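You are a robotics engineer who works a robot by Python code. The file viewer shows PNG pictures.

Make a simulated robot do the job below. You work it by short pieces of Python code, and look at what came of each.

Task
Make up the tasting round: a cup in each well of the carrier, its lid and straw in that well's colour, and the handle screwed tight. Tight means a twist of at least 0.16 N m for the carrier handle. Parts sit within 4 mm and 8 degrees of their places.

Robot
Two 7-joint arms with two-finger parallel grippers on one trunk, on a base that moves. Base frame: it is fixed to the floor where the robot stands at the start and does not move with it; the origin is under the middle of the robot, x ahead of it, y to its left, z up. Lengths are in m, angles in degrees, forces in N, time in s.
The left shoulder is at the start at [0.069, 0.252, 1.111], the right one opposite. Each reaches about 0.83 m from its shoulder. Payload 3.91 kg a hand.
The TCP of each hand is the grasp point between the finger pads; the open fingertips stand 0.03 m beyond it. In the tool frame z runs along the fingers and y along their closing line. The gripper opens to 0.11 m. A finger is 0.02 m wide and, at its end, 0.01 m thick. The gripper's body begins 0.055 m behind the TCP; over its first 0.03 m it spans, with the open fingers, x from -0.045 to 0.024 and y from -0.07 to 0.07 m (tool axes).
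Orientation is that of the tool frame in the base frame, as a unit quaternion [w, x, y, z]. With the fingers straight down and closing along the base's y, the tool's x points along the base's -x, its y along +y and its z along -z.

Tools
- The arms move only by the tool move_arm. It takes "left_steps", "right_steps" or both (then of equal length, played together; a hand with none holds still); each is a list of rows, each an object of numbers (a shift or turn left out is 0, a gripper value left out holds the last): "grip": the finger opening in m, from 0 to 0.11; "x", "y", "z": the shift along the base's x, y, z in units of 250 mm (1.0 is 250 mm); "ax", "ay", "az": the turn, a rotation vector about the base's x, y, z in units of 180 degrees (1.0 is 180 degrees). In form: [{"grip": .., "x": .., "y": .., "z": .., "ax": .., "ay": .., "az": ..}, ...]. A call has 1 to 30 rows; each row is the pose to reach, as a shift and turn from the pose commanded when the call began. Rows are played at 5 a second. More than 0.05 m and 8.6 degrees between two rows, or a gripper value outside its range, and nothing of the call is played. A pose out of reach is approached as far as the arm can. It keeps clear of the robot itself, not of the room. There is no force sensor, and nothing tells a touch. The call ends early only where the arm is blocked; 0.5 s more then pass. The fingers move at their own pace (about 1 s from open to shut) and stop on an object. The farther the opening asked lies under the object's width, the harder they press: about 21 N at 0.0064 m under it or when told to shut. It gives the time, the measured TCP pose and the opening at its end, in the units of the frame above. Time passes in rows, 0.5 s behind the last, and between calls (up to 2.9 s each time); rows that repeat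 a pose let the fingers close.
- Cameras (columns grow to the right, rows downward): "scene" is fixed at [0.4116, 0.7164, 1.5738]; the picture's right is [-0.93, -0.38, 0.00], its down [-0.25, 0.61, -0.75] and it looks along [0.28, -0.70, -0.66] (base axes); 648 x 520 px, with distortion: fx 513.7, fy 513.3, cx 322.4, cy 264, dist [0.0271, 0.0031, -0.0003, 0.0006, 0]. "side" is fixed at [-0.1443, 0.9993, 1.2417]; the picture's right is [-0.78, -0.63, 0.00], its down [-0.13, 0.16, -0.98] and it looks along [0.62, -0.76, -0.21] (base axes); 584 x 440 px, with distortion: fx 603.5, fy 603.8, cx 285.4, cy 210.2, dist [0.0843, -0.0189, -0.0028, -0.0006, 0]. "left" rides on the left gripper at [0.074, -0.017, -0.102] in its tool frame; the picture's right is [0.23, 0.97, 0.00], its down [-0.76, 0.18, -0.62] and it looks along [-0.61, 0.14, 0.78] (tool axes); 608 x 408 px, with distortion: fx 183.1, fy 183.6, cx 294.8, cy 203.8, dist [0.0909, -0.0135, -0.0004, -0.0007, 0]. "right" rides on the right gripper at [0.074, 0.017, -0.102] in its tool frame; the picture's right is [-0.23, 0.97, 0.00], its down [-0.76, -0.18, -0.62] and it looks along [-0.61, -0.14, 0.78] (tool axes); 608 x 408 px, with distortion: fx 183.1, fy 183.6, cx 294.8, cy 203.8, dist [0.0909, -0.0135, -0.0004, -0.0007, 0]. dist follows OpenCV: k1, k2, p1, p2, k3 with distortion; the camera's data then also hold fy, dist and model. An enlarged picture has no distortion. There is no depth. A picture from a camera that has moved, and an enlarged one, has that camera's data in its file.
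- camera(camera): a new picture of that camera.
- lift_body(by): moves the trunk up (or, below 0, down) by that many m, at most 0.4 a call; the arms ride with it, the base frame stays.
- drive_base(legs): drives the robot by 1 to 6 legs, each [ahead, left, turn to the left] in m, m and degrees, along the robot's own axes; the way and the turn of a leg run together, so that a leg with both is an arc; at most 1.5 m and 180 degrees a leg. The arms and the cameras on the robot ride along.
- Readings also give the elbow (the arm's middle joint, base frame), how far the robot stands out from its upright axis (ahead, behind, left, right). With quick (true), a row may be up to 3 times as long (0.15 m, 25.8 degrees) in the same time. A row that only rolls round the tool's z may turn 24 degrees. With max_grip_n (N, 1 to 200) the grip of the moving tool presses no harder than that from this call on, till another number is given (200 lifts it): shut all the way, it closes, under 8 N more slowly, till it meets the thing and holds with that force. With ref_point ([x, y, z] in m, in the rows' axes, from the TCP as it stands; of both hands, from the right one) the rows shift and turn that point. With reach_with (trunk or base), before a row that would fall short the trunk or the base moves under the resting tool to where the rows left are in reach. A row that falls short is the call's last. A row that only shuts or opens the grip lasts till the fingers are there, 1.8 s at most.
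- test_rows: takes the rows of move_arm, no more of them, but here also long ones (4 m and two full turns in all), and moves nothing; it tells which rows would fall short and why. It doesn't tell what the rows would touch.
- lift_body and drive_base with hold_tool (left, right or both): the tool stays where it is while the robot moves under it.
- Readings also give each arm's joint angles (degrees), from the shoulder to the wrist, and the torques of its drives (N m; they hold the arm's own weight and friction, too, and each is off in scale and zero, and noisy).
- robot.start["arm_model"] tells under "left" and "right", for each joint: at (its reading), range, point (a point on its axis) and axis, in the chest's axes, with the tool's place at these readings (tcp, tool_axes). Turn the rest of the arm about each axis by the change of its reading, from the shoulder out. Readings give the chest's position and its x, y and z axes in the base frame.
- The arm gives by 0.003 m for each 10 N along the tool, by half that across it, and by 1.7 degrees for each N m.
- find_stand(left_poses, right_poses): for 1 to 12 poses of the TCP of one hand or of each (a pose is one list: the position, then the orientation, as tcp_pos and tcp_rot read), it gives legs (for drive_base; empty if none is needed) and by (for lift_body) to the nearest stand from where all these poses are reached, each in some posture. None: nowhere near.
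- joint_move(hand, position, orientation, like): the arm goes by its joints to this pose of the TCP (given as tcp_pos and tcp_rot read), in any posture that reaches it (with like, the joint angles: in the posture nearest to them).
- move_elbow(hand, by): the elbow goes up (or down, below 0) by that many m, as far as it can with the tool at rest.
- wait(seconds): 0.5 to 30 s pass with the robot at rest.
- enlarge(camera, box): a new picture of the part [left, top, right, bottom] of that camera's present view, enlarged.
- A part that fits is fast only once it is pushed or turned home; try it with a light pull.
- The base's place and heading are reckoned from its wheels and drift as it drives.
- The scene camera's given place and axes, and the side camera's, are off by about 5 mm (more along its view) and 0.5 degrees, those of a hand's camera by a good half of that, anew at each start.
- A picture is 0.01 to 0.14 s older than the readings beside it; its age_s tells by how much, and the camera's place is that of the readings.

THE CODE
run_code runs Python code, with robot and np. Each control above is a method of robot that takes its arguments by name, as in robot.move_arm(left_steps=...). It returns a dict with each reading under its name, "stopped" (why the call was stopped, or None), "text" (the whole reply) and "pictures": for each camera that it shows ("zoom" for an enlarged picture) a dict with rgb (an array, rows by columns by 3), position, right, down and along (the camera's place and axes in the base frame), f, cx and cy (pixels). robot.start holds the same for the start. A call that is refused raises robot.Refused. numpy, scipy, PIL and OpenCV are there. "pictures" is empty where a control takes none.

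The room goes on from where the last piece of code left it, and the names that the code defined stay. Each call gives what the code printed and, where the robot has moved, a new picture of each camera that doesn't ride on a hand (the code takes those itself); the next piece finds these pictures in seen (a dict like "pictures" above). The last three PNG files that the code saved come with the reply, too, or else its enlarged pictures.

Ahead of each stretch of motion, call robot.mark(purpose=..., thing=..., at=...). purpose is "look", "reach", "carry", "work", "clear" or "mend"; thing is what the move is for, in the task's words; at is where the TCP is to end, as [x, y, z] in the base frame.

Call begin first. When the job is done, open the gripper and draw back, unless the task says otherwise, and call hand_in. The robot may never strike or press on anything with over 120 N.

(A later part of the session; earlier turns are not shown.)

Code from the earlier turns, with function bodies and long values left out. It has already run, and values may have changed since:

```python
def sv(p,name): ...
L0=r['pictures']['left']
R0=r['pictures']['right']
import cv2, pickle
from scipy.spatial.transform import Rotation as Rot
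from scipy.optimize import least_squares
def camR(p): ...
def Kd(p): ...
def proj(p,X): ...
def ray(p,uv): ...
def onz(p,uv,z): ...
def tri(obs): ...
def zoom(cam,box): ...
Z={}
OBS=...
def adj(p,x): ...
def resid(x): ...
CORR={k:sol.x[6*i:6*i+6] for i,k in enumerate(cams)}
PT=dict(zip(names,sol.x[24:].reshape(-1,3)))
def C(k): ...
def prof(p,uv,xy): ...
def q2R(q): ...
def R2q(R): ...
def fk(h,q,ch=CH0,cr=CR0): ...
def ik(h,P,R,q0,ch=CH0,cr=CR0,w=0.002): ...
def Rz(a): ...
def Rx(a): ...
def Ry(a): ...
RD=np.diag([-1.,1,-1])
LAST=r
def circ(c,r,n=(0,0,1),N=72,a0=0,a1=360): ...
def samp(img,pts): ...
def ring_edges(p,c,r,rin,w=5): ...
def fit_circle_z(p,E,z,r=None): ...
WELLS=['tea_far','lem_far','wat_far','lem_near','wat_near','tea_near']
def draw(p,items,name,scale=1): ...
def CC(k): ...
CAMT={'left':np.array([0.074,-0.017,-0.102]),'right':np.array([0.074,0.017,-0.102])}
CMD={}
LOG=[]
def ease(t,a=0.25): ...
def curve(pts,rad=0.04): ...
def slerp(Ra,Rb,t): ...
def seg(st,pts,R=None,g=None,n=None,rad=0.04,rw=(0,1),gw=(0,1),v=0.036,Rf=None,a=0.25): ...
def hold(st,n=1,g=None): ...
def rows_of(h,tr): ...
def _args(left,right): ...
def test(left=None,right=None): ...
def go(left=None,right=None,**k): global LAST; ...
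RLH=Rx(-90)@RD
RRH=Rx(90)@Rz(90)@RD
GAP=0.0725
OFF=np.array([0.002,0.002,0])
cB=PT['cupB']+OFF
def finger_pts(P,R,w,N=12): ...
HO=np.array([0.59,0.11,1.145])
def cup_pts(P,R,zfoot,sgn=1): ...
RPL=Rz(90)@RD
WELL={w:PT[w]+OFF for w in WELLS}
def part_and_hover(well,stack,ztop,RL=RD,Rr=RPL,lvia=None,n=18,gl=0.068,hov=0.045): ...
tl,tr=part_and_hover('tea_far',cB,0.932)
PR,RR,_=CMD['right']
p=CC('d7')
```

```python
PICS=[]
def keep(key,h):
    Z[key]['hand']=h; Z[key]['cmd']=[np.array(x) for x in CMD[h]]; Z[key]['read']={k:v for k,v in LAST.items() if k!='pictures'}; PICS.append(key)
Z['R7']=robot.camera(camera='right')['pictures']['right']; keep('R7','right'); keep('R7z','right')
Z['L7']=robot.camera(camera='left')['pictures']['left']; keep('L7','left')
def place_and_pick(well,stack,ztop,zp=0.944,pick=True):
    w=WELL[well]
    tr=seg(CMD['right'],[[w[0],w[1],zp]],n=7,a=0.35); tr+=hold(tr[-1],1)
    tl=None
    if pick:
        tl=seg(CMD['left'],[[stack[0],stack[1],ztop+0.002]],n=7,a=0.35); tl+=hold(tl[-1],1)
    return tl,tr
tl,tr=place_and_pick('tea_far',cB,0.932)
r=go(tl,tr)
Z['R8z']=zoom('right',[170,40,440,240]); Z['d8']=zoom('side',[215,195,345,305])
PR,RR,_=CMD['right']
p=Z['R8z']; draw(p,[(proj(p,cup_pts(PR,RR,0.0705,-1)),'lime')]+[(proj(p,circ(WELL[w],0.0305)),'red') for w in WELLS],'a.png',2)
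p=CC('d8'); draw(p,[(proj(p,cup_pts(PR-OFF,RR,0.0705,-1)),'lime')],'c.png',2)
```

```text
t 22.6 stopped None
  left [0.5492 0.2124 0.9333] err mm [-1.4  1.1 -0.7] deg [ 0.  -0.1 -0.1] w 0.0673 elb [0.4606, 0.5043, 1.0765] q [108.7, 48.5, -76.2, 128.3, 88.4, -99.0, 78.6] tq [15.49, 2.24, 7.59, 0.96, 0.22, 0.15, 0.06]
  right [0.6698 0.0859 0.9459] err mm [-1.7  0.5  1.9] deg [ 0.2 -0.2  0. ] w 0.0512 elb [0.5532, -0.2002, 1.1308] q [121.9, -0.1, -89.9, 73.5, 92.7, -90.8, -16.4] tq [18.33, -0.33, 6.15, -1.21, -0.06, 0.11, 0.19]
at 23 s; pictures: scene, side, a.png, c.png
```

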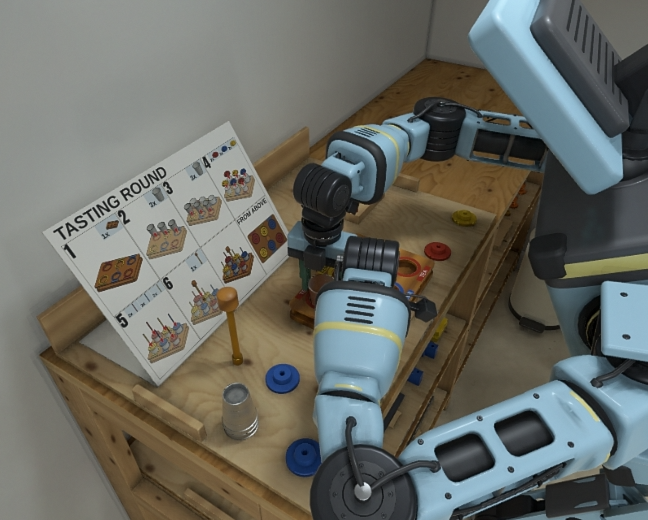

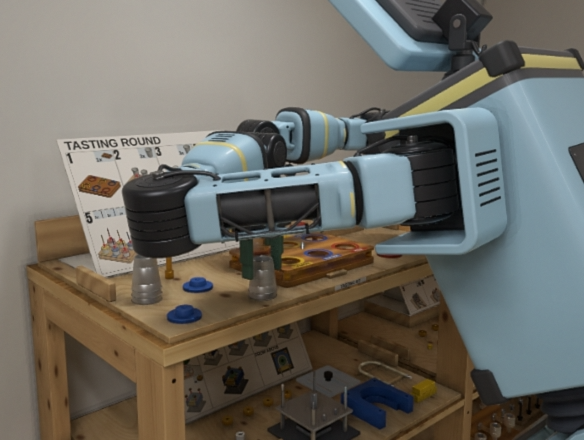

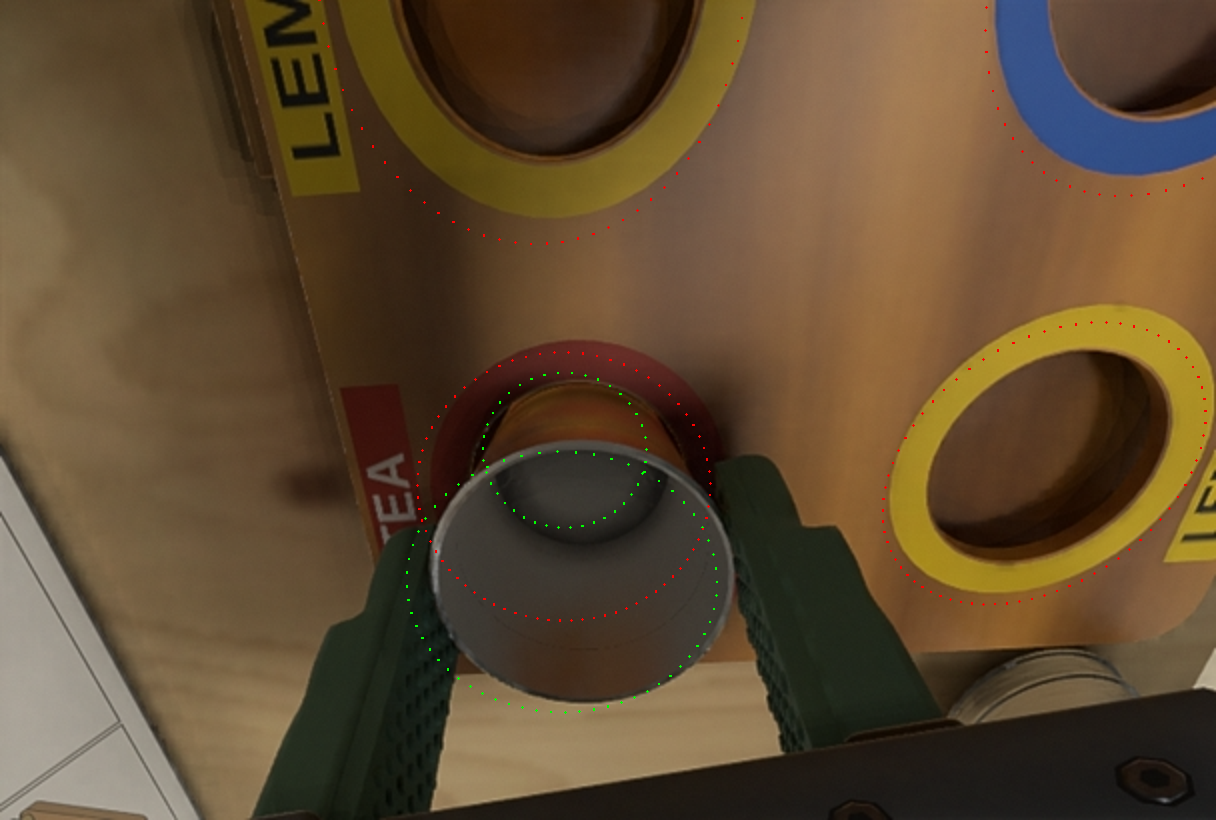

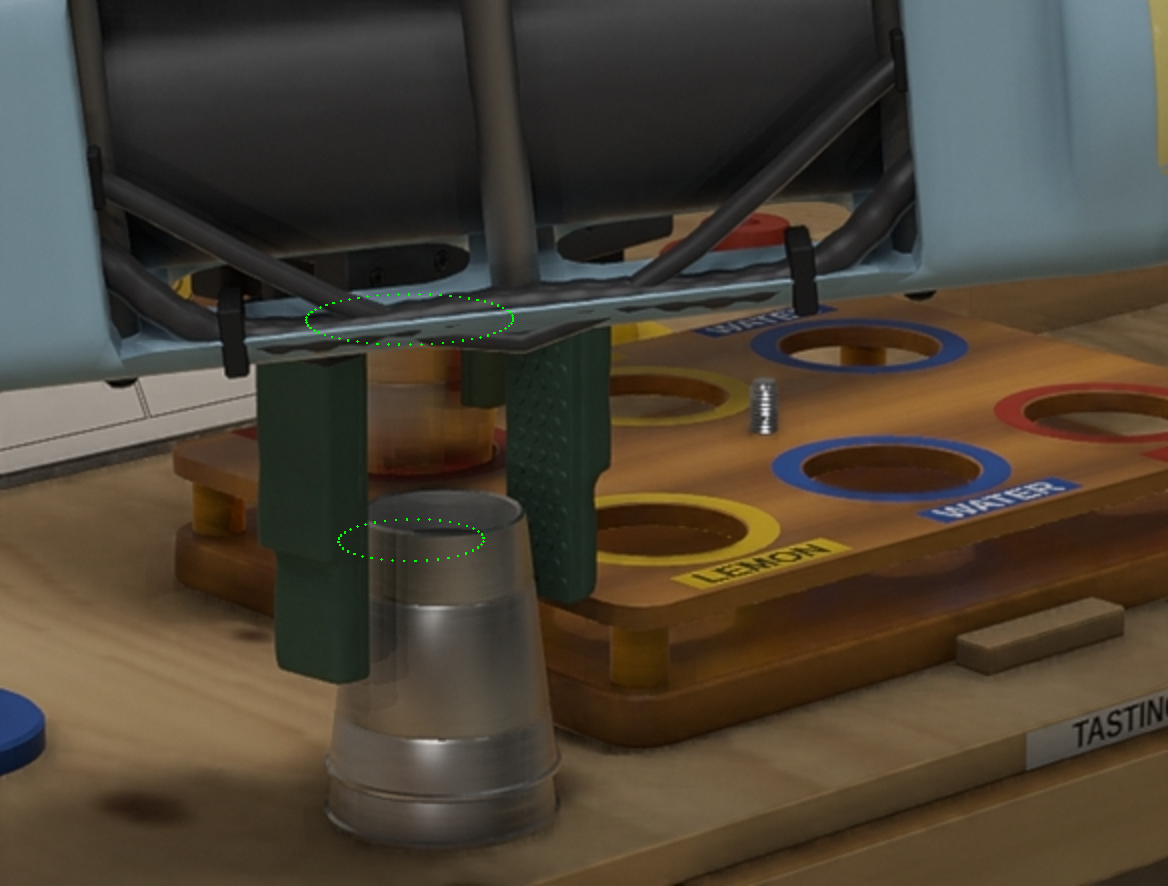

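```python
keep('R8z','right')
def release_and_grip():
    r=go(hold(CMD['left'],1,g=0.0),hold(CMD['right'],1,g=0.068))
    assert 0.039<r['left_width']<0.047
def to_handover(n=26,lvia=None):
    robot.mark(purpose='carry',thing='cup',at=HO.tolist())
    PL=CMD['left'][0]; PR=CMD['right'][0]
    tl=seg(CMD['left'],[PL+[0,0,0.14]]+(lvia or [])+[HO+[0,0.085,0],HO],RLH,n=n,rad=[0.07]+[0.06]*len(lvia or [])+[0.04],rw=(0.25,0.77),a=0.2)
    tr=seg(CMD['right'],[PR+[0,0,0.10],HO-[0,GAP,0]],RRH,g=0.07,n=19,rad=0.06,rw=(0.25,1.0))
    return tl,tr
robot.mark(purpose='reach',thing='cup',at=CMD['left'][0].tolist())
release_and_grip()
tl,tr=to_handover()
tr2=tr+hold(tr[-1],len(tl)-len(tr))
for a,b in zip(tl,tr2): print(a[0],round(np.degrees(Rot.from_matrix(a[1]@RLH.T).magnitude())),b[0],round(np.degrees(Rot.from_matrix(b[1]@RRH.T).magnitude())))
test(tl,tr)
sv(zoom('right',[170,40,440,240]),'a.png'); sv(zoom('left',[200,100,380,250]),'b.png')
```

```text
t 23.9 stopped None
  left [0.5509 0.2096 0.9331] err mm [ 0.3 -1.7 -0.9] deg [ 0.  -0.1 -0.1] w 0.0425 elb [0.4607, 0.5008, 1.0782] q [108.7, 48.4, -76.2, 128.3, 88.4, -99.0, 78.7] tq [15.67, 1.21, 7.47, 0.6, 0.25, 0.02, 0.11]
  right [0.671  0.0868 0.9455] err mm [-0.5  1.4  1.5] deg [ 0.2 -0.2  0. ] w 0.0682 elb [0.5545, -0.202, 1.1273] q [121.8, 0.0, -90.0, 73.6, 92.6, -90.7, -16.3] tq [20.97, -0.58, 7.87, -1.23, -0.03, -0.03, 0.21]
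[0.5506 0.2113 0.9354] 90 [0.6715 0.0854 0.9457] 90
[0.5506 0.2113 0.9394] 90 [0.6715 0.0854 0.9509] 90
[0.5506 0.2113 0.9462] 90 [0.6715 0.0854 0.9595] 90
[0.5506 0.2113 0.9557] 90 [0.6715 0.0854 0.9715] 90
[0.5506 0.2113 0.9679] 90 [0.6715 0.0854 0.9869] 90
[0.5506 0.2113 0.982 ] 90 [0.6705 0.0848 1.0032] 87
[0.5506 0.2113 0.9961] 90 [0.6682 0.0834 1.0193] 81
[0.5506 0.2112 1.0102] 86 [0.6643 0.0811 1.0349] 74
[0.551  0.2111 1.0243] 78 [0.6588 0.0779 1.05  ] 66
[0.552  0.2107 1.0384] 71 [0.6519 0.0739 1.0642] 59
[0.5535 0.2101 1.0524] 63 [0.6438 0.0691 1.0775] 52
[0.5557 0.2091 1.0663] 55 [0.6345 0.0637 1.0898] 44
[0.5588 0.2079 1.08  ] 47 [0.6249 0.058  1.1018] 37
[0.563  0.2061 1.0933] 39 [0.6153 0.0523 1.1137] 29
[0.5685 0.2039 1.1061] 31 [0.6062 0.047  1.1249] 22
[0.5751 0.2006 1.1181] 24 [0.5991 0.0429 1.1337] 14
[0.5812 0.1944 1.1292] 16 [0.5941 0.0399 1.14  ] 7
[0.5861 0.1846 1.1379] 8 [0.591  0.0381 1.1437] 2
[0.5889 0.1719 1.1431] 2 [0.59   0.0375 1.145 ] 0
[0.5899 0.158  1.1449] 0 [0.59   0.0375 1.145 ] 0
[0.59   0.1439 1.145 ] 0 [0.59   0.0375 1.145 ] 0
[0.59   0.1317 1.145 ] 0 [0.59   0.0375 1.145 ] 0
[0.59   0.1222 1.145 ] 0 [0.59   0.0375 1.145 ] 0
[0.59   0.1154 1.145 ] 0 [0.59   0.0375 1.145 ] 0
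[0.59   0.1114 1.145 ] 0 [0.59   0.0375 1.145 ] 0
[0.59  0.11  1.145] 0 [0.59   0.0375 1.145 ] 0
every row is in reach
at 24 s; pictures: scene, side, a.png, b.png
```

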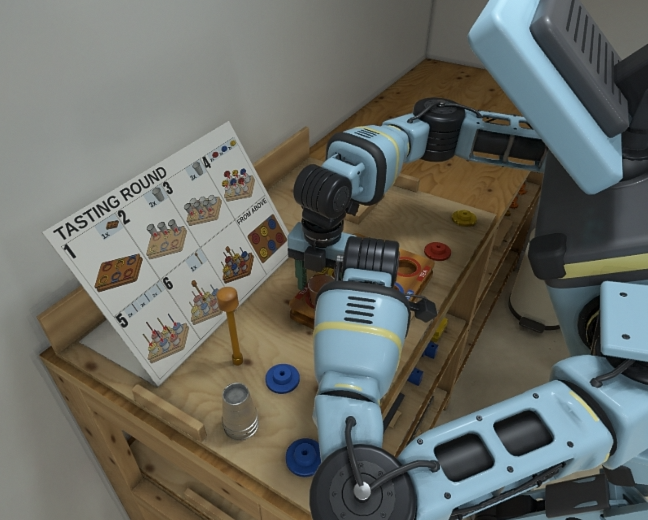

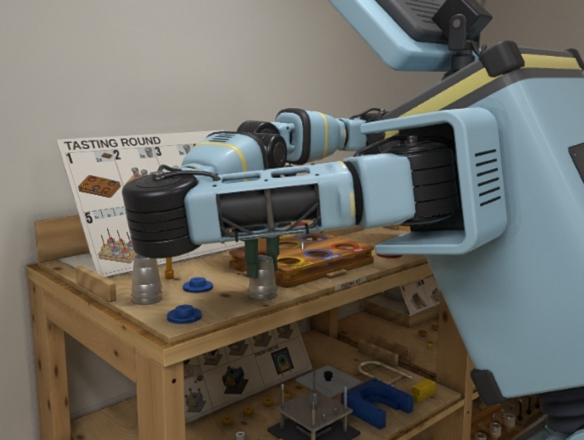

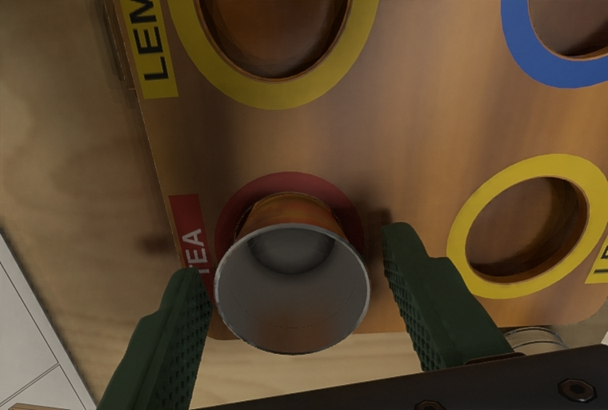

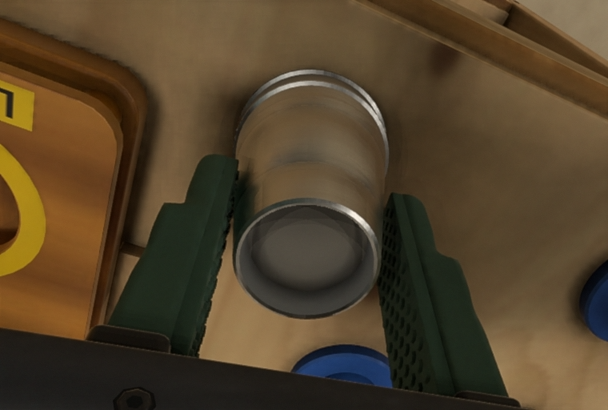

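```python
r=go(tl,tr)
def show_ho():
    a=zoom('right',[200,100,400,280]); sv(a,'a.png')
    k=zoom('side',[255,95,365,175]); p=adj(k,CORR['d']); PL,RL,_=CMD['left']; PR,RR,_=CMD['right']
    draw(p,[(proj(p,cup_pts(PL-OFF,RL,0.002)),'lime'),(proj(p,finger_pts(PR-OFF,RR,0.07)),'red')],'b.png',1)
show_ho()
```

```text
t 29.4 stopped None
  left [0.5899 0.109  1.1461] err mm [-0.1 -1.   1.1] deg [0.1 0.2 0.2] w 0.0425 elb [0.4207, 0.5262, 1.0221] q [89.4, 53.2, -47.1, 120.7, 138.8, -38.2, 41.7] tq [15.75, 4.18, 7.89, 1.99, 0.69, 0.81, 0.11]
  right [0.5894 0.0378 1.1449] err mm [-0.6  0.3 -0.1] deg [-0.1 -0.2 -0.1] w 0.0688 elb [0.4848, -0.3975, 0.9871] q [89.8, 33.5, -48.0, 119.3, 107.2, -35.8, -24.0] tq [16.48, 0.22, 7.25, 0.43, 0.19, 0.97, 0.13]
at 29 s; pictures: scene, side, a.png, b.png
```

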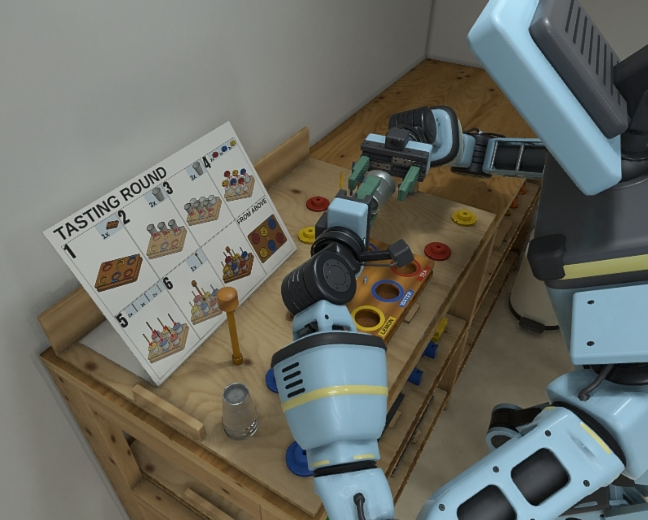

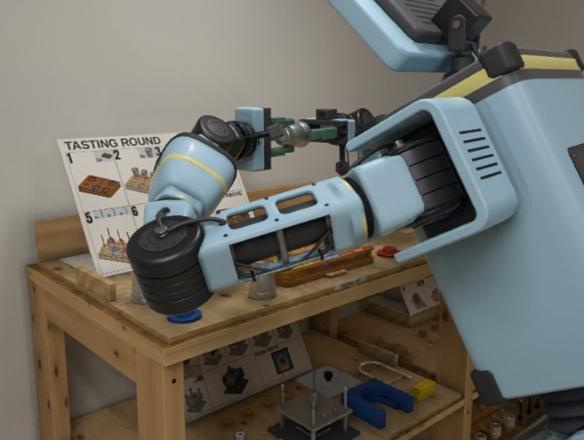

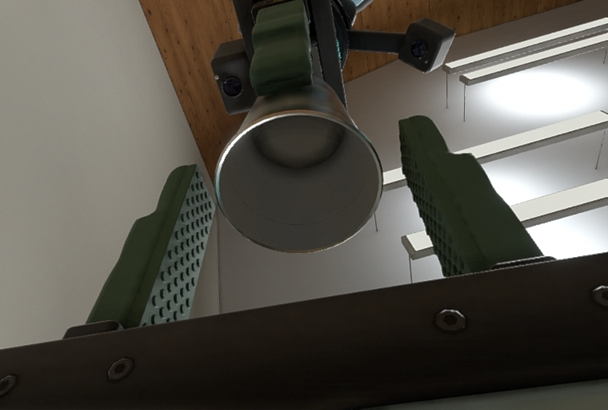

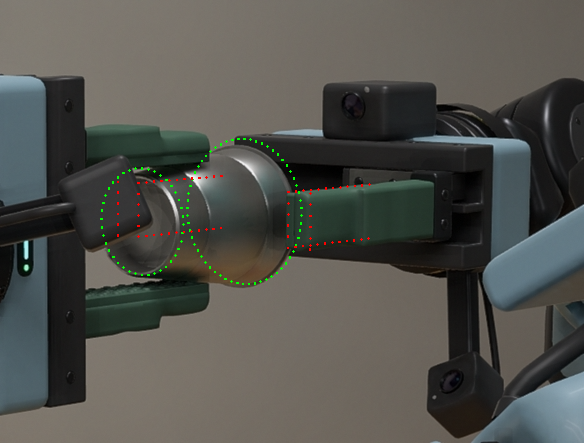

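```python
def swap():
    robot.mark(purpose='reach',thing='cup',at=CMD['right'][0].tolist())
    r=go(None,hold(CMD['right'],1,g=0.0))
    assert 0.047<r['right_width']<0.055
    robot.mark(purpose='clear',thing='cup',at=(HO+[0,0.06,0]).tolist())
    go(hold(CMD['left'],1,g=0.066))
def show_hover(tag,stack,ztop):
    Z['R'+tag+'z']=zoom('right',[170,40,440,240]); keep('R'+tag+'z','right')
    Z['R'+tag]=robot.camera(camera='right')['pictures']['right']; keep('R'+tag,'right')
    Z['L'+tag]=robot.camera(camera='left')['pictures']['left']; keep('L'+tag,'left')
    Z['L'+tag+'z']=zoom('left',[200,70,380,220]); keep('L'+tag+'z','left')
    PR,RR,_=CMD['right']
    p=Z['R'+tag+'z']; draw(p,[(proj(p,cup_pts(PR,RR,0.0705,-1)),'lime')]+[(proj(p,circ(WELL[w],0.0305)),'red') for w in WELLS],'a.png',2)
    p=Z['L'+tag+'z']; draw(p,[(proj(p,circ([stack[0],stack[1],ztop],0.019)),'lime'),(proj(p,finger_pts(*CMD['left'])),'red')],'b.png',1)
swap()
tl,tr=part_and_hover('lem_far',cB,0.9208,Rr=Rz(110)@RD,n=19)
r=go(tl,tr)
show_hover('9',cB,0.9208)
```

```text
t 30.9 stopped None
  right [0.5895 0.0378 1.1449] err mm [-0.5  0.3 -0.1] deg [-0.1 -0.1 -0.2] w 0.0519 elb [0.4848, -0.3975, 0.9871] q [89.8, 33.5, -48.0, 119.3, 107.2, -35.8, -24.0] tq [16.82, 0.13, 7.4, 0.37, 0.23, 1.0, 0.1]
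t 31.7 stopped None
  left [0.5898 0.1092 1.1461] err mm [-0.2 -0.8  1.1] deg [ 0.1  0.  -0. ] w 0.0664 elb [0.4208, 0.5242, 1.0222] q [89.4, 53.3, -47.1, 120.6, 138.9, -38.3, 41.6] tq [15.7, 4.34, 7.7, 1.55, 0.67, 0.77, 0.1]
t 36.0 stopped None
  left [0.5496 0.2093 0.9655] err mm [-1.  -2.  -0.3] deg [ 0.2 -0.1  0.1] w 0.0674 elb [0.4655, 0.4991, 1.087] q [111.6, 47.4, -72.5, 127.8, 93.3, -102.8, 79.8] tq [16.1, 1.91, 7.57, 0.19, 0.28, 0.19, 0.03]
  right [0.6562 0.0083 0.993 ] err mm [-1.5  1.3  1. ] deg [ 0.2 -0.1  0.3] w 0.0513 elb [0.554, -0.2791, 1.1352] q [122.7, 13.6, -82.4, 88.9, 93.3, -98.2, -34.4] tq [19.65, -0.45, 7.9, -1.78, -0.12, 0.16, 0.13]
at 36 s; pictures: scene, side, a.png, b.png
```

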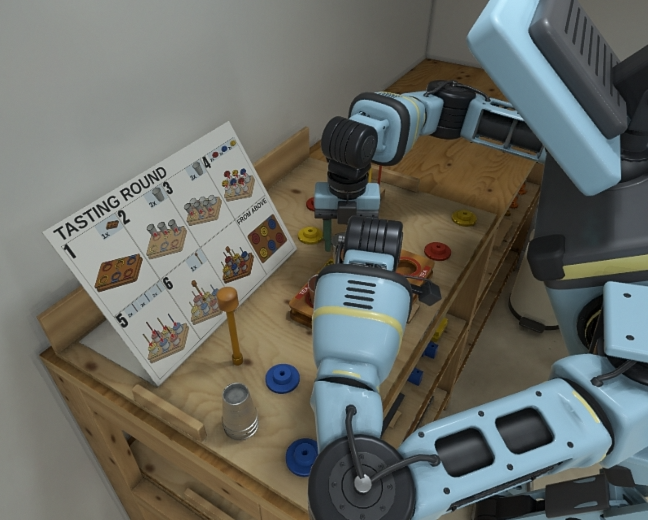

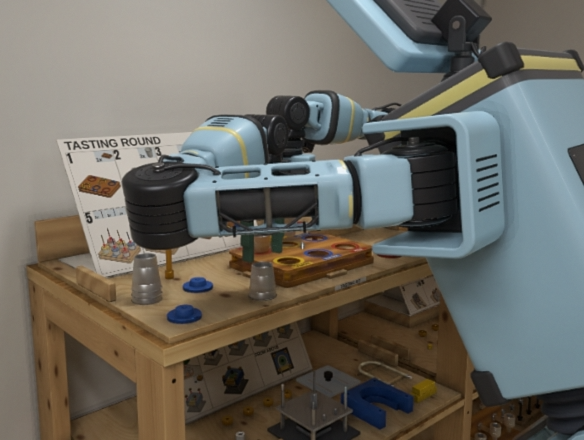

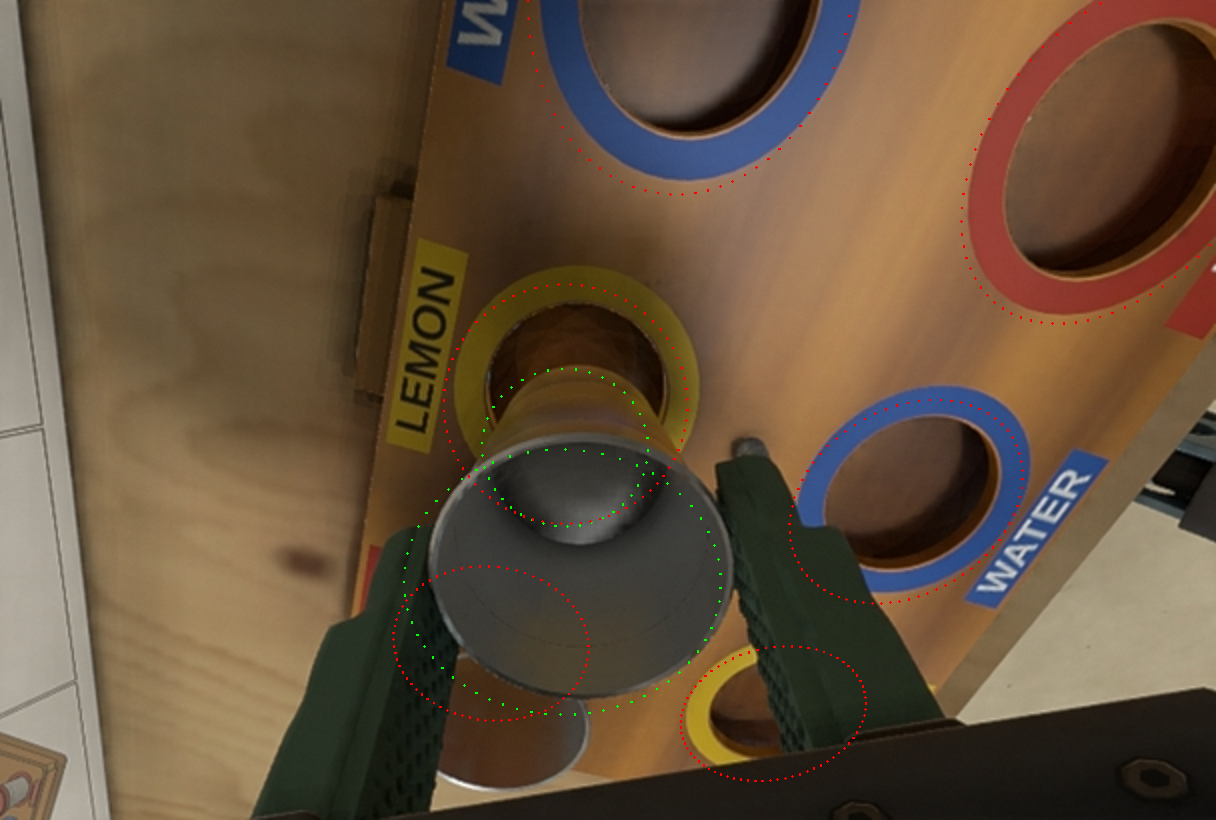

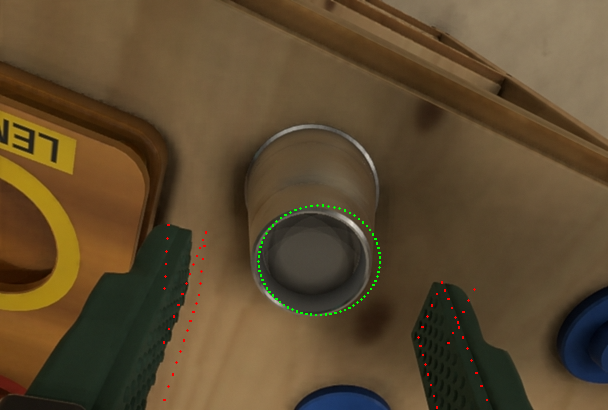

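```python
chs=np.array([l[1]['chest position'] for l in LOG]); print(chs.mean(0),chs.std(0))
CH=chs.mean(0); M=np.mean([np.array(l[1]['chest axes']).T for l in LOG],0); U,_,Vt=np.linalg.svd(M); CR=U@Vt
for h in('left','right'):
    print(h)
    for c,r in LOG:
        P,R,_=fk(h,r[h+'_joint angles'],CH,CR)
        print(c[h][0],'fk-cmd',((P-c[h][0])*1000).round(1),np.degrees(Rot.from_matrix(R@c[h][1].T).as_rotvec()).round(2),'read-cmd',((np.array(r[h+'_tcp_pos'])-c[h][0])*1000).round(1))
for k in PICS:
    p=Z[k];h=p['hand'];P,R,_=p['cmd']; print(k,((np.array(p['position'])-P-R@CAMT[h])*1000).round(1))
```

```text
[0.2052 0.0199 1.1207] [0.0004 0.0004 0.0015]
left
[0.5506 0.2113 1.    ] fk-cmd [-0.3 -0.4  1. ] [-0.27 -0.1   0.25] read-cmd [0.1 0.  0.2]
[0.5506 0.2113 0.945 ] fk-cmd [-0.1 -0.5 -0.3] [-0.1   0.11  0.12] read-cmd [ 0.7 -0.6 -1.2]
[0.5506 0.2113 1.02  ] fk-cmd [-0.6 -1.  -2. ] [-0.17  0.2   0.13] read-cmd [-0.2  0.1  0.4]
[0.59  0.11  1.145] fk-cmd [ 0.2 -0.7 -0.8] [0.05 0.17 0.22] read-cmd [ 0.3 -0.9 -0.5]
[0.59  0.11  1.145] fk-cmd [-0.5 -0.4  2.1] [0.15 0.06 0.26] read-cmd [ 0.2 -0.9 -0.8]
[0.59  0.11  1.145] fk-cmd [-0.5 -0.4  2.1] [ 0.15 -0.04  0.26] read-cmd [ 0.2 -0.9 -0.8]
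[0.5506 0.2113 0.977 ] fk-cmd [-0.  -1.  -1.5] [ 0.11  0.1  -0.09] read-cmd [ 0.7 -0.9  0.4]
[0.5506 0.2113 0.934 ] fk-cmd [-0.5 -0.3 -1.9] [ 0.04 -0.01 -0.09] read-cmd [-1.4  1.1 -0.7]
[0.5506 0.2113 0.934 ] fk-cmd [-0.6 -1.  -1.9] [ 0.03 -0.01 -0.09] read-cmd [ 0.3 -1.7 -0.9]
[0.59  0.11  1.145] fk-cmd [-0.7 -1.2  0.3] [-0.03  0.04  0.11] read-cmd [-0.1 -1.   1.1]
[0.59  0.11  1.145] fk-cmd [-0.8 -0.7  0.1] [0.04 0.02 0.08] read-cmd [-0.3 -0.8  1.1]
[0.59  0.11  1.145] fk-cmd [-0.1 -0.4  0.1] [0.03 0.06 0.17] read-cmd [-0.2 -0.8  1.1]
[0.5506 0.2113 0.9658] fk-cmd [-1.1 -1.6  1.4] [ 0.25 -0.14 -0.02] read-cmd [-1.  -2.  -0.3]
right
[ 0.5667 -0.1052  1.1186] fk-cmd [-1.  -0.1  1. ] [-0.16 -0.27  0.02] read-cmd [-0.3 -0.2  0.2]
[ 0.6    -0.0225  1.11  ] fk-cmd [-1.1 -0.1  1.3] [-0.08 -0.22 -0.2 ] read-cmd [-1.5  1.3  0. ]
[ 0.59   -0.0225  1.145 ] fk-cmd [-0.9  0.2 -2. ] [-0.06 -0.03 -0.18] read-cmd [-0.3  0.6  0.2]
[ 0.59   -0.0225  1.145 ] fk-cmd [-1.   0.2 -0.7] [-0.06 -0.13 -0.18] read-cmd [-0.5  0.6  0.3]
[0.59   0.0375 1.145 ] fk-cmd [-0.9  0.4  2.6] [-0.07 -0.29  0.02] read-cmd [-0.2 -0.3  0.5]
[0.59   0.0375 1.145 ] fk-cmd [-0.1  0.3  2.5] [-0.07 -0.24 -0.06] read-cmd [-0.1 -0.2  0.5]
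[0.6715 0.0854 0.992 ] fk-cmd [-0.1 -0.6 -0.6] [-0.09 -0.06  0.13] read-cmd [-0.2  1.   2. ]
[0.6715 0.0854 0.944 ] fk-cmd [-0.9  1.   0.8] [ 0.1  -0.15  0.18] read-cmd [-1.7  0.5  1.9]
[0.6715 0.0854 0.944 ] fk-cmd [-0.7  0.3 -0.5] [ 0.06 -0.18  0.08] read-cmd [-0.5  1.4  1.5]
[0.59   0.0375 1.145 ] fk-cmd [-0.7  0.   1.4] [-0.07 -0.21 -0.13] read-cmd [-0.6  0.3 -0.1]
[0.59   0.0375 1.145 ] fk-cmd [-0.7  0.   1.4] [-0.07 -0.21 -0.13] read-cmd [-0.5  0.3 -0.1]
[0.59   0.0375 1.145 ] fk-cmd [-0.7  0.   1.4] [-0.07 -0.21 -0.13] read-cmd [-0.5  0.3 -0.1]
[0.6577 0.007  0.992 ] fk-cmd [-1.1  0.6  2.2] [ 0.27 -0.31  0.33] read-cmd [-1.5  1.3  1. ]
R7 [-0.1  0.5  0.5]
R7z [-0.1  0.5  0.5]
L7 [ 0.5 -1.   1.1]
R8z [-1.9 -0.3  1.4]
R9z [-1.3  0.1 -1.2]
R9 [-1.3  0.1 -1.2]
L9 [-1.3 -1.9  0. ]
L9z [-1.3 -1.9  0. ]
at 36 s; pictures: none, as the robot has not moved
```

```python
HUE={'tea':(0,13),'lem':(49,9),'wat':(218,25)}
def hsv_of(v):
    h=cv2.cvtColor((np.clip(v,0,255)/255.).astype(np.float32).reshape(1,-1,3),cv2.COLOR_RGB2HSV)[0]; return h
def ring_edges2(p,c,kind,r0=0.0245,r1=0.037,N=60):
    img=p['rgb'].astype(float); H,W=img.shape[:2]
    A=proj(p,circ(c,r0,N=N)); B=proj(p,circ(c,r1,N=N)); out=[]
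    if ((np.array(c)-p['position'])@p['along'])<0.03: return np.zeros((0,2))
    for a,b in zip(A,B):
        L=np.linalg.norm(b-a)
        if L<5 or L>200 or not all(2<q[0]<W-3 and 2<q[1]<H-3 for q in(a,b)): continue
        n=int(L*4); t=np.linspace(0,1,n); pts=a+np.outer(t,b-a); v=samp(img,pts); h=hsv_of(v)
        dh=abs((h[:,0]-HUE[kind][0]+180)%360-180)
        ring=(dh<HUE[kind][1])&(h[:,1]>0.45)&(h[:,2]>0.2)
        wood=(h[:,0]>17)&(h[:,0]<38)&(h[:,1]>0.3)&(h[:,2]>0.25)
        if ring.sum()<6: continue
        j=np.where(ring)[0].max()
        if j<7 or j>n-12 or not ring[j-6:j].all() or not wood[j+7:j+11].all(): continue
        ci=v[max(j-8,0):j-4].mean(0); co=v[j+7:j+11].mean(0); d=co-ci
        if np.linalg.norm(d)<18: continue
        u=(v[j-6:j+9]-ci)@d/(d@d); k=np.where((u[:-1]<.5)&(u[1:]>=.5))[0]
        if len(k)!=1: continue
        k=k[0]; jj=j-6+k+(0.5-u[k])/(u[k+1]-u[k]); out.append(a+(b-a)*jj/(n-1))
    return np.array(out).reshape(-1,2)
# picture groups (one robot pose each)
GR={'l0':('left',['l_car','l_cup','l_str','l_lid'],True),'r0':('right',['r_car','r_lid','r_cup'],True),
    'L1':('left',['L_car','L_cup'],False),'R1':('right',['R_car'],False),'L2':('left',['L2','L2z'],False),'R2':('right',['R2'],False),
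    'R7':('right',['R7','R7z'],False),'L7':('left',['L7'],False),'R8':('right',['R8z'],False),'R9':('right',['R9','R9z'],False),'L9':('left',['L9','L9z'],False),
    'L5':('left',['L5z'],False)}
KG={k:g for g in GR for k in GR[g][1]}
CAMAX={'left':np.array([[0.23,0.97,0],[-0.76,0.18,-0.62],[-0.61,0.14,0.78]]),'right':np.array([[-0.23,0.97,0],[-0.76,-0.18,-0.62],[-0.61,-0.14,0.78]])}
for h,p,q in(('left',L0,robot.start['left_tcp_rot']),('right',R0,robot.start['right_tcp_rot'])):
    U,_,Vt=np.linalg.svd(CAMAX[h]); CAMAX[h]=U@Vt
def mount(p,h,m):
    Rt=camR(p).T@CAMAX[h]
    return adj(p,np.r_[Rt@m[:3],Rt@m[3:]])
def odo(p,o):
    q=adj(p,np.r_[0,0,0,0,0,o[2]]); c=np.array([0.6,0,0]); q['position']=c+Rz(np.degrees(o[2]))@(np.array(p['position'])-c)+[o[0],o[1],0]; return q
CAL={'s':CORR['s']+np.r_[OFF,0,0,0],'d':CORR['d']+np.r_[OFF,0,0,0],'left':np.array([0,0.0015,0,0,0,0]),'right':np.array([0.001,-0.003,0,0,0,0]),'odo':np.array([0.002,0.002,0])}
for g in GR: CAL[g]=np.zeros(6)
def cam_of(k,CAL):
    if k in KG:
        g=KG[k]; h,_,pre=GR[g]; p=adj(mount(Z[k],h,CAL[h]),CAL[g])
        return odo(p,CAL['odo']) if pre else p
    return adj(Z[k],CAL[k[0]])
def wells_of(c):
    u=Rz(np.degrees(c[3]))@[1,0,0]; v=Rz(np.degrees(c[3]))@[0,1,0]; o=np.array(c[:3])
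    return {w:o+u*c[4]/2*a+v*c[5]*b for w,(a,b) in zip(WELLS,[(1,1),(1,0),(1,-1),(-1,1),(-1,0),(-1,-1)])}
CAR=np.array([0.611,0.0135,0.8985,np.radians(-9.4),0.096,0.0815,0.0305])
EK=['s_car','d_car','l_car','r_car','L_car','R_car','L2','L2z','R2','R7','R7z','L7','R8z','R9','R9z','L9','L9z']
def get_edges():
    E={}; W_=wells_of(CAR)
    for k in EK:
        for w in WELLS:
            e=ring_edges2(cam_of(k,CAL),W_[w],w[:3])
            if len(e)>=8: E[k,w]=e
    return E
E=get_edges()
for k in EK: print(k,{w:len(E[k,w]) for w in WELLS if (k,w) in E})
for k,n in zip(['R9z','d_car','L9'],'abc'): draw(Z[k],[(E[k,w],'lime') for w in WELLS if (k,w) in E],n+'.png',2 if k=='L9' else 1)
```

```text
s_car {'tea_far': 52, 'lem_far': 50, 'wat_far': 50, 'lem_near': 50, 'wat_near': 50, 'tea_near': 52}
d_car {'tea_far': 33, 'lem_far': 40, 'lem_near': 50, 'tea_near': 41}
l_car {'tea_far': 55, 'lem_far': 23, 'lem_near': 50, 'tea_near': 50}
r_car {'lem_near': 52, 'tea_near': 23}
L_car {'tea_far': 48, 'lem_far': 45, 'lem_near': 52, 'tea_near': 52}
R_car {'tea_far': 48, 'lem_far': 36, 'lem_near': 50, 'tea_near': 50}
L2 {'tea_far': 26, 'lem_far': 50, 'lem_near': 50, 'tea_near': 11}
L2z {'lem_near': 28}
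R2 {'tea_far': 22, 'lem_far': 41, 'wat_far': 12, 'lem_near': 34}
R7 {'tea_far': 32, 'lem_far': 32, 'lem_near': 47}
R7z {'tea_far': 27, 'lem_far': 21, 'lem_near': 49}
L7 {'tea_far': 20, 'lem_far': 55, 'lem_near': 50}
R8z {'tea_far': 12, 'lem_far': 20, 'lem_near': 44}
R9 {'lem_far': 28, 'lem_near': 10, 'tea_near': 46}
R9z {'lem_far': 17, 'lem_near': 19, 'tea_near': 29}
L9 {'tea_far': 19, 'lem_far': 36, 'lem_near': 49}
L9z {'lem_near': 23}
at 36 s; pictures: a.png, b.png, c.png
```

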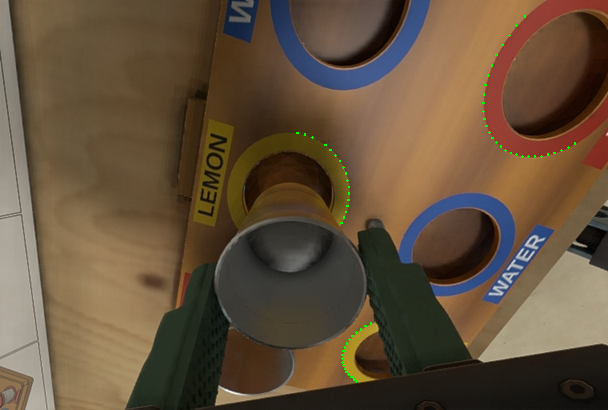

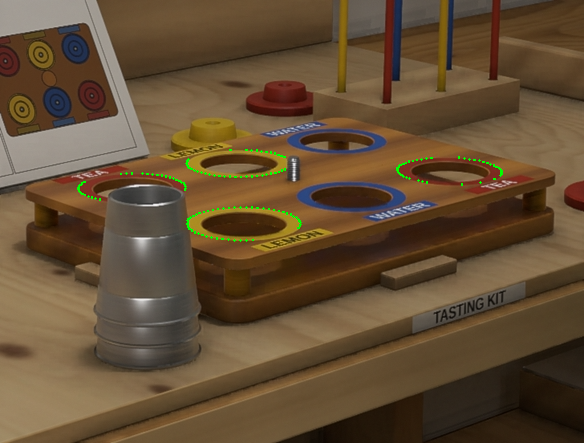

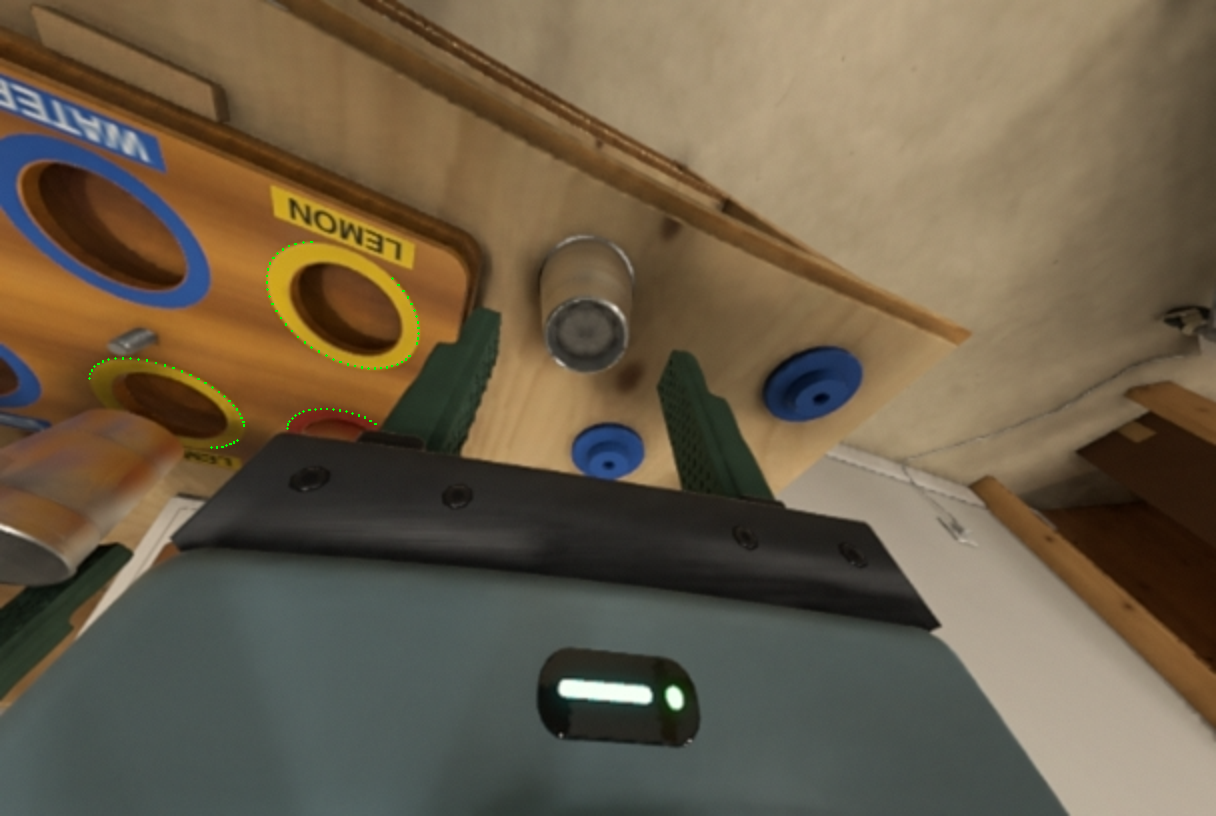

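```python
def ring_edges2(p,c,kind,r0=0.0245,r1=0.037,N=60):
    img=p['rgb'].astype(float); H,W=img.shape[:2]
    A=proj(p,circ(c,r0,N=N)); B=proj(p,circ(c,r1,N=N)); out=[]
    if ((np.array(c)-p['position'])@p['along'])<0.03: return np.zeros((0,2))
    for a,b in zip(A,B):
        L=np.linalg.norm(b-a)
        if L<5 or L>200 or not all(2<q[0]<W-3 and 2<q[1]<H-3 for q in(a,b)): continue
        b=b+(b-a)*2/L; L+=2
        n=int(L*4); t=np.linspace(0,1,n); pts=a+np.outer(t,b-a); v=samp(img,pts); h=hsv_of(v)
        dh=abs((h[:,0]-HUE[kind][0]+180)%360-180)
        ring=(dh<HUE[kind][1])&(h[:,1]>0.4)&(h[:,2]>0.15)
        wood=(h[:,0]>17)&(h[:,0]<38)&(h[:,1]>0.3)&(h[:,2]>0.2)
        if ring.sum()<6: continue
        j=np.where(ring)[0].max(); gp=12 if kind=='wat' else 7
        if j<7 or j>n-gp-5 or not ring[j-6:j].all() or not wood[j+gp:j+gp+4].all(): continue
        ci=v[max(j-8,0):j-4].mean(0); co=v[j+gp:j+gp+4].mean(0); d=co-ci
        if np.linalg.norm(d)<16: continue
        u=(v[j-6:j+gp+2]-ci)@d/(d@d); k=np.where((u[:-1]<.5)&(u[1:]>=.5))[0]
        if len(k)!=1: continue
        k=k[0]; jj=j-6+k+(0.5-u[k])/(u[k+1]-u[k]); out.append(a+(b-a)*jj/(n-1))
    return np.array(out).reshape(-1,2)
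OB={n:list(v) for n,v in OBS.items() if n not in WELLS}
OB['cupB']+=[('L_cup',(221,95)),('L2z',(311,239))]; OB['cupA']+=[('L_cup',(359,343))]
OB['lid_b_in']+=[('L_cup',(238,250.5)),('L2z',(339.5,400))]; OB['lid_b_out']+=[('L_cup',(419,173.5)),('L2z',(602,311))]
OB['lid_y_far']+=[('L_car',(196,382))]; OB['lid_r_far']+=[('L_car',(66,384))]
PW={n:PT[n]+OFF for n in OB}
def run_ba(E):
    global CAL,CAR,PW
    ks=list(CAL); sz=[len(CAL[k]) for k in ks]; ix=np.r_[0,np.cumsum(sz)]; nm=list(OB)
    def un(x): return {k:x[ix[i]:ix[i+1]] for i,k in enumerate(ks)},x[ix[-1]:ix[-1]+7],x[ix[-1]+7:].reshape(-1,3)
    def f(x):
        c,car,X=un(x); W_=wells_of(car); out=[]; cm={}
        def cam(k):
            if k not in cm: cm[k]=cam_of(k,c)
            return cm[k]
        for k in ks:
            s=(0.005,0.5) if k in 'sd' else (0.002,0.25) if k in('left','right') else (0.0006,0.1)
            if k=='odo': out.append(c[k]/[0.005,0.005,0.01])
            else: out.append(np.r_[c[k][:3]/s[0],c[k][3:]/np.radians(s[1])])
        for (k,w),e in E.items():
            p=cam(k); Q=onz(p,e,car[2]); d=Q-W_[w]; rr=np.linalg.norm(d,axis=1)
            Qc=W_[w]+d/rr[:,None]*car[6]; Tn=np.c_[-d[:,1],d[:,0],0*rr]*0.01
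            a=proj(p,Qc); t=proj(p,Qc+Tn)-a; t/=np.linalg.norm(t,axis=1)[:,None]
            out.append(((e-a)[:,0]*t[:,1]-(e-a)[:,1]*t[:,0])/(1.0 if 'dist' in Z[k] else 1.2))
        for n,P in zip(nm,X):
            for k,uv in OB[n]: out.append((proj(cam(k),P)[0]-uv)/0.7)
        return np.concatenate(out)
    x0=np.concatenate([CAL[k] for k in ks]+[CAR]+[PW[n] for n in nm])
    s=least_squares(f,x0,loss='soft_l1',x_scale=0.001,max_nfev=12)
    CAL,CAR,X=un(s.x); PW=dict(zip(nm,X))
    cov=np.linalg.inv(s.jac.T@s.jac); sd=np.sqrt(np.diag(cov)); csd,carsd,_=un(sd)
    for k in ks: print(k,(CAL[k][:3]*1000).round(1),np.degrees(CAL[k][3:]).round(2),'sd',(csd[k][:3]*1000).round(1))
    print('CAR',CAR,np.degrees(CAR[3]),carsd,'rms',np.sqrt(np.mean(s.fun**2)))
import time; t0=time.time()
E=get_edges(); print(sum(len(e) for e in E.values()))
run_ba(E); print(time.time()-t0)
for w,v in wells_of(CAR).items(): print(w,v,((v-WELL[w])*1000).round(1))
for n in PW: print(n,PW[n],((PW[n]-PT[n])*1000).round(1))
```

```text
2827
s [3.4 0.3 0.5] [-0.25 -0.02 -0.22] sd [1.8 1.7 1.8]
d [-0.9 -2.5  0.3] [-0.12 -0.09 -0.02] sd [2.6 2.6 1.5]
left [ 0.8  0.2 -0.5] [-0.09 -0.15 -0.05] sd [0.8 0.7 1.1]
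right [ 0.2 -2.5 -3.2] [-0.08  0.19  0.02] sd [0.6 0.7 1. ]
odo [ 1.2  1.  -0.2] [] sd [0.9 0.8 1.6]
l0 [-0.4  0.1  1. ] [ 0.12 -0.   -0.04] sd [0.7 0.6 0.6]
r0 [ 0.4 -0.1 -0.4] [-0.04 -0.02 -0.02] sd [0.7 0.5 0.6]
L1 [ 0.   0.1 -0.2] [-0.06  0.02 -0.11] sd [0.5 0.5 0.5]
R1 [-0.4 -0.1 -0.3] [ 0.03  0.05 -0.01] sd [0.7 0.5 0.5]
L2 [ 1.1 -0.2 -0.1] [ 0.03 -0.05  0.04] sd [0.6 0.4 0.4]
R2 [ 0.  -0.3 -0.1] [-0.02  0.01 -0.09] sd [0.5 0.6 0.5]
R7 [-0.3  0.  -0.4] [ 0.02  0.02 -0.02] sd [0.5 0.4 0.5]
L7 [-0.5  0.2 -0.2] [-0.01  0.03  0.05] sd [0.5 0.4 0.5]
R8 [0.4 0.2 0.9] [ 0.03 -0.01  0.06] sd [0.4 0.4 0.6]
R9 [-0.1 -0.1  1.3] [-0.07  0.05  0.05] sd [0.5 0.5 0.6]
L9 [ 0.1 -0.2 -0. ] [-0.03 -0.03  0.04] sd [0.5 0.4 0.5]
L5 [-0.  0.  0.] [-0.  0.  0.] sd [0.6 0.6 0.6]
CAR [ 0.6105  0.0112  0.8998 -0.1634  0.0956  0.0817  0.0308] -9.364393085471125 [0.0006 0.0005 0.0011 0.002  0.0002 0.0002 0.0001] rms 0.2341109198369853
68.87809729576111
tea_far [0.6709 0.084  0.8998] [-0.6 -1.4  2.7]
lem_far [0.6576 0.0034 0.8998] [-0.1 -3.6  0.6]
wat_far [ 0.6444 -0.0772  0.8998] [ 0.2 -3.2  0.9]
lem_near [0.5766 0.0996 0.8998] [ 0.3 -2.1  1.6]
wat_near [0.5633 0.019  0.8998] [ 0.1 -2.9  0.9]
tea_near [ 0.55   -0.0617  0.8998] [ 0.  -2.3  1.2]
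lid_y_near [ 0.4743 -0.3187  0.8808] [ 1.5 -1.4  0.2]
lid_r_near [ 0.5051 -0.1747  0.8807] [ 1.4 -0.5  0.7]
lid_r_far [ 0.8138 -0.2439  0.8813] [ 1.7 -1.   1.2]
lid_y_far [ 0.7815 -0.1219  0.8816] [1.2 0.4 1.8]
lid_b_in [0.6725 0.2542 0.8807] [1.2 0.5 1.9]
lid_b_out [0.5821 0.3681 0.8805] [1.6 0.1 1.5]
cupA [0.6956 0.3547 0.945 ] [1.4 0.  1.8]
cupB [0.5496 0.2094 0.9445] [1.1 0.1 1.3]
st_y1 [ 0.7483 -0.2263  0.9786] [ 1.4 -0.6  1.2]
st_b1 [ 0.7393 -0.28    0.9786] [ 1.4 -0.8  1.1]
st_b2 [ 0.7312 -0.3342  0.9784] [ 1.4 -1.   1. ]
st_r1 [ 0.7044 -0.2189  0.9785] [ 1.4 -0.6  1.1]
st_y2 [ 0.6953 -0.2724  0.9787] [ 1.4 -0.8  1. ]
st_r2 [ 0.6865 -0.3267  0.9786] [ 1.4 -1.   1. ]
sb_y1 [ 0.7519 -0.2283  0.8879] [ 1.5 -0.6  1.2]
sb_r1 [ 0.7075 -0.2211  0.8881] [ 1.5 -0.6  1.1]
sb_y2 [ 0.6986 -0.275   0.8882] [ 1.6 -0.8  1. ]
sb_r2 [ 0.6899 -0.3296  0.8881] [ 1.6 -0.9  0.9]
sb_b1 [ 0.7429 -0.2827  0.888 ] [ 1.5 -0.7  1.2]
sb_b2 [ 0.7345 -0.3377  0.8871] [ 1.5 -0.8  1.1]
studtop [0.6105 0.0106 0.913 ] [ 1.4 -0.1  1.2]
at 36 s; pictures: none, as the robot has not moved
```

```python
CMD['right'][0]=CMD['right'][0]+[-0.0006,0.0005,0.0007]; CMD['left'][0]=CMD['left'][0]+[-0.0001,-0.0007,0]
WELL=wells_of(CAR); cB=PW['cupB']+[0.0003,0.0005,0]; cA=PW['cupA']+[0.0003,0.0005,0]
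def hc(p,h): return mount(p,h,CAL[h])
def fc(p,c): return adj(p,CAL[c])
def place_and_pick(well,stack,ztop,zp=0.9452,pick=True):
    w=WELL[well]
    tr=seg(CMD['right'],[[w[0],w[1],0.978],[w[0],w[1],zp]],n=7,a=0.35,rad=0.006); tr+=hold(tr[-1],1)
    tl=None
    if pick:
        tl=seg(CMD['left'],[[stack[0],stack[1],ztop+0.002]],n=7,a=0.35); tl+=hold(tl[-1],1)
    return tl,tr
ZT=[0.9445,0.9333,0.9221]
r=go(*place_and_pick('lem_far',cB,ZT[2]))
a=zoom('right',[170,40,440,240]); sv(a,'a.png')
robot.mark(purpose='reach',thing='cup',at=CMD['left'][0].tolist())
release_and_grip()
sv(zoom('right',[170,40,440,240]),'b.png'); sv(zoom('left',[200,100,380,250]),'c.png')
```

```text
t 37.8 stopped None
  left [0.5498 0.2094 0.9238] err mm [-0.1 -0.5 -0.3] deg [0.2 0.  0.1] w 0.0674 elb [0.4584, 0.5014, 1.0677] q [106.0, 48.1, -75.8, 128.2, 86.2, -99.0, 78.6] tq [16.1, 2.52, 7.82, 1.0, 0.29, 0.16, 0.08]
  right [0.6582 0.0041 0.9483] err mm [0.6 0.7 3.1] deg [ 0.3 -0.1  0.3] w 0.0513 elb [0.5507, -0.2865, 1.1121] q [117.9, 14.7, -85.3, 90.3, 89.2, -94.2, -34.6] tq [18.2, -1.15, 6.58, -1.5, -0.1, -0.19, 0.18]
t 39.1 stopped None
  left [0.5499 0.2095 0.9237] err mm [-0.  -0.4 -0.4] deg [0.2 0.  0.1] w 0.0423 elb [0.4584, 0.5014, 1.0677] q [106.0, 48.1, -75.8, 128.3, 86.2, -99.0, 78.6] tq [15.31, 2.08, 7.92, 1.11, 0.22, 0.16, 0.07]
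  right [0.6576 0.0029 0.9462] err mm [-0.  -0.5  1. ] deg [-0.  -0.4  0.4] w 0.0682 elb [0.5563, -0.2862, 1.1123] q [117.9, 14.6, -85.6, 90.4, 88.9, -94.3, -34.5] tq [20.34, -1.01, 8.22, -1.41, -0.05, 0.01, 0.15]
at 39 s; pictures: scene, side, a.png, b.png, c.png
```

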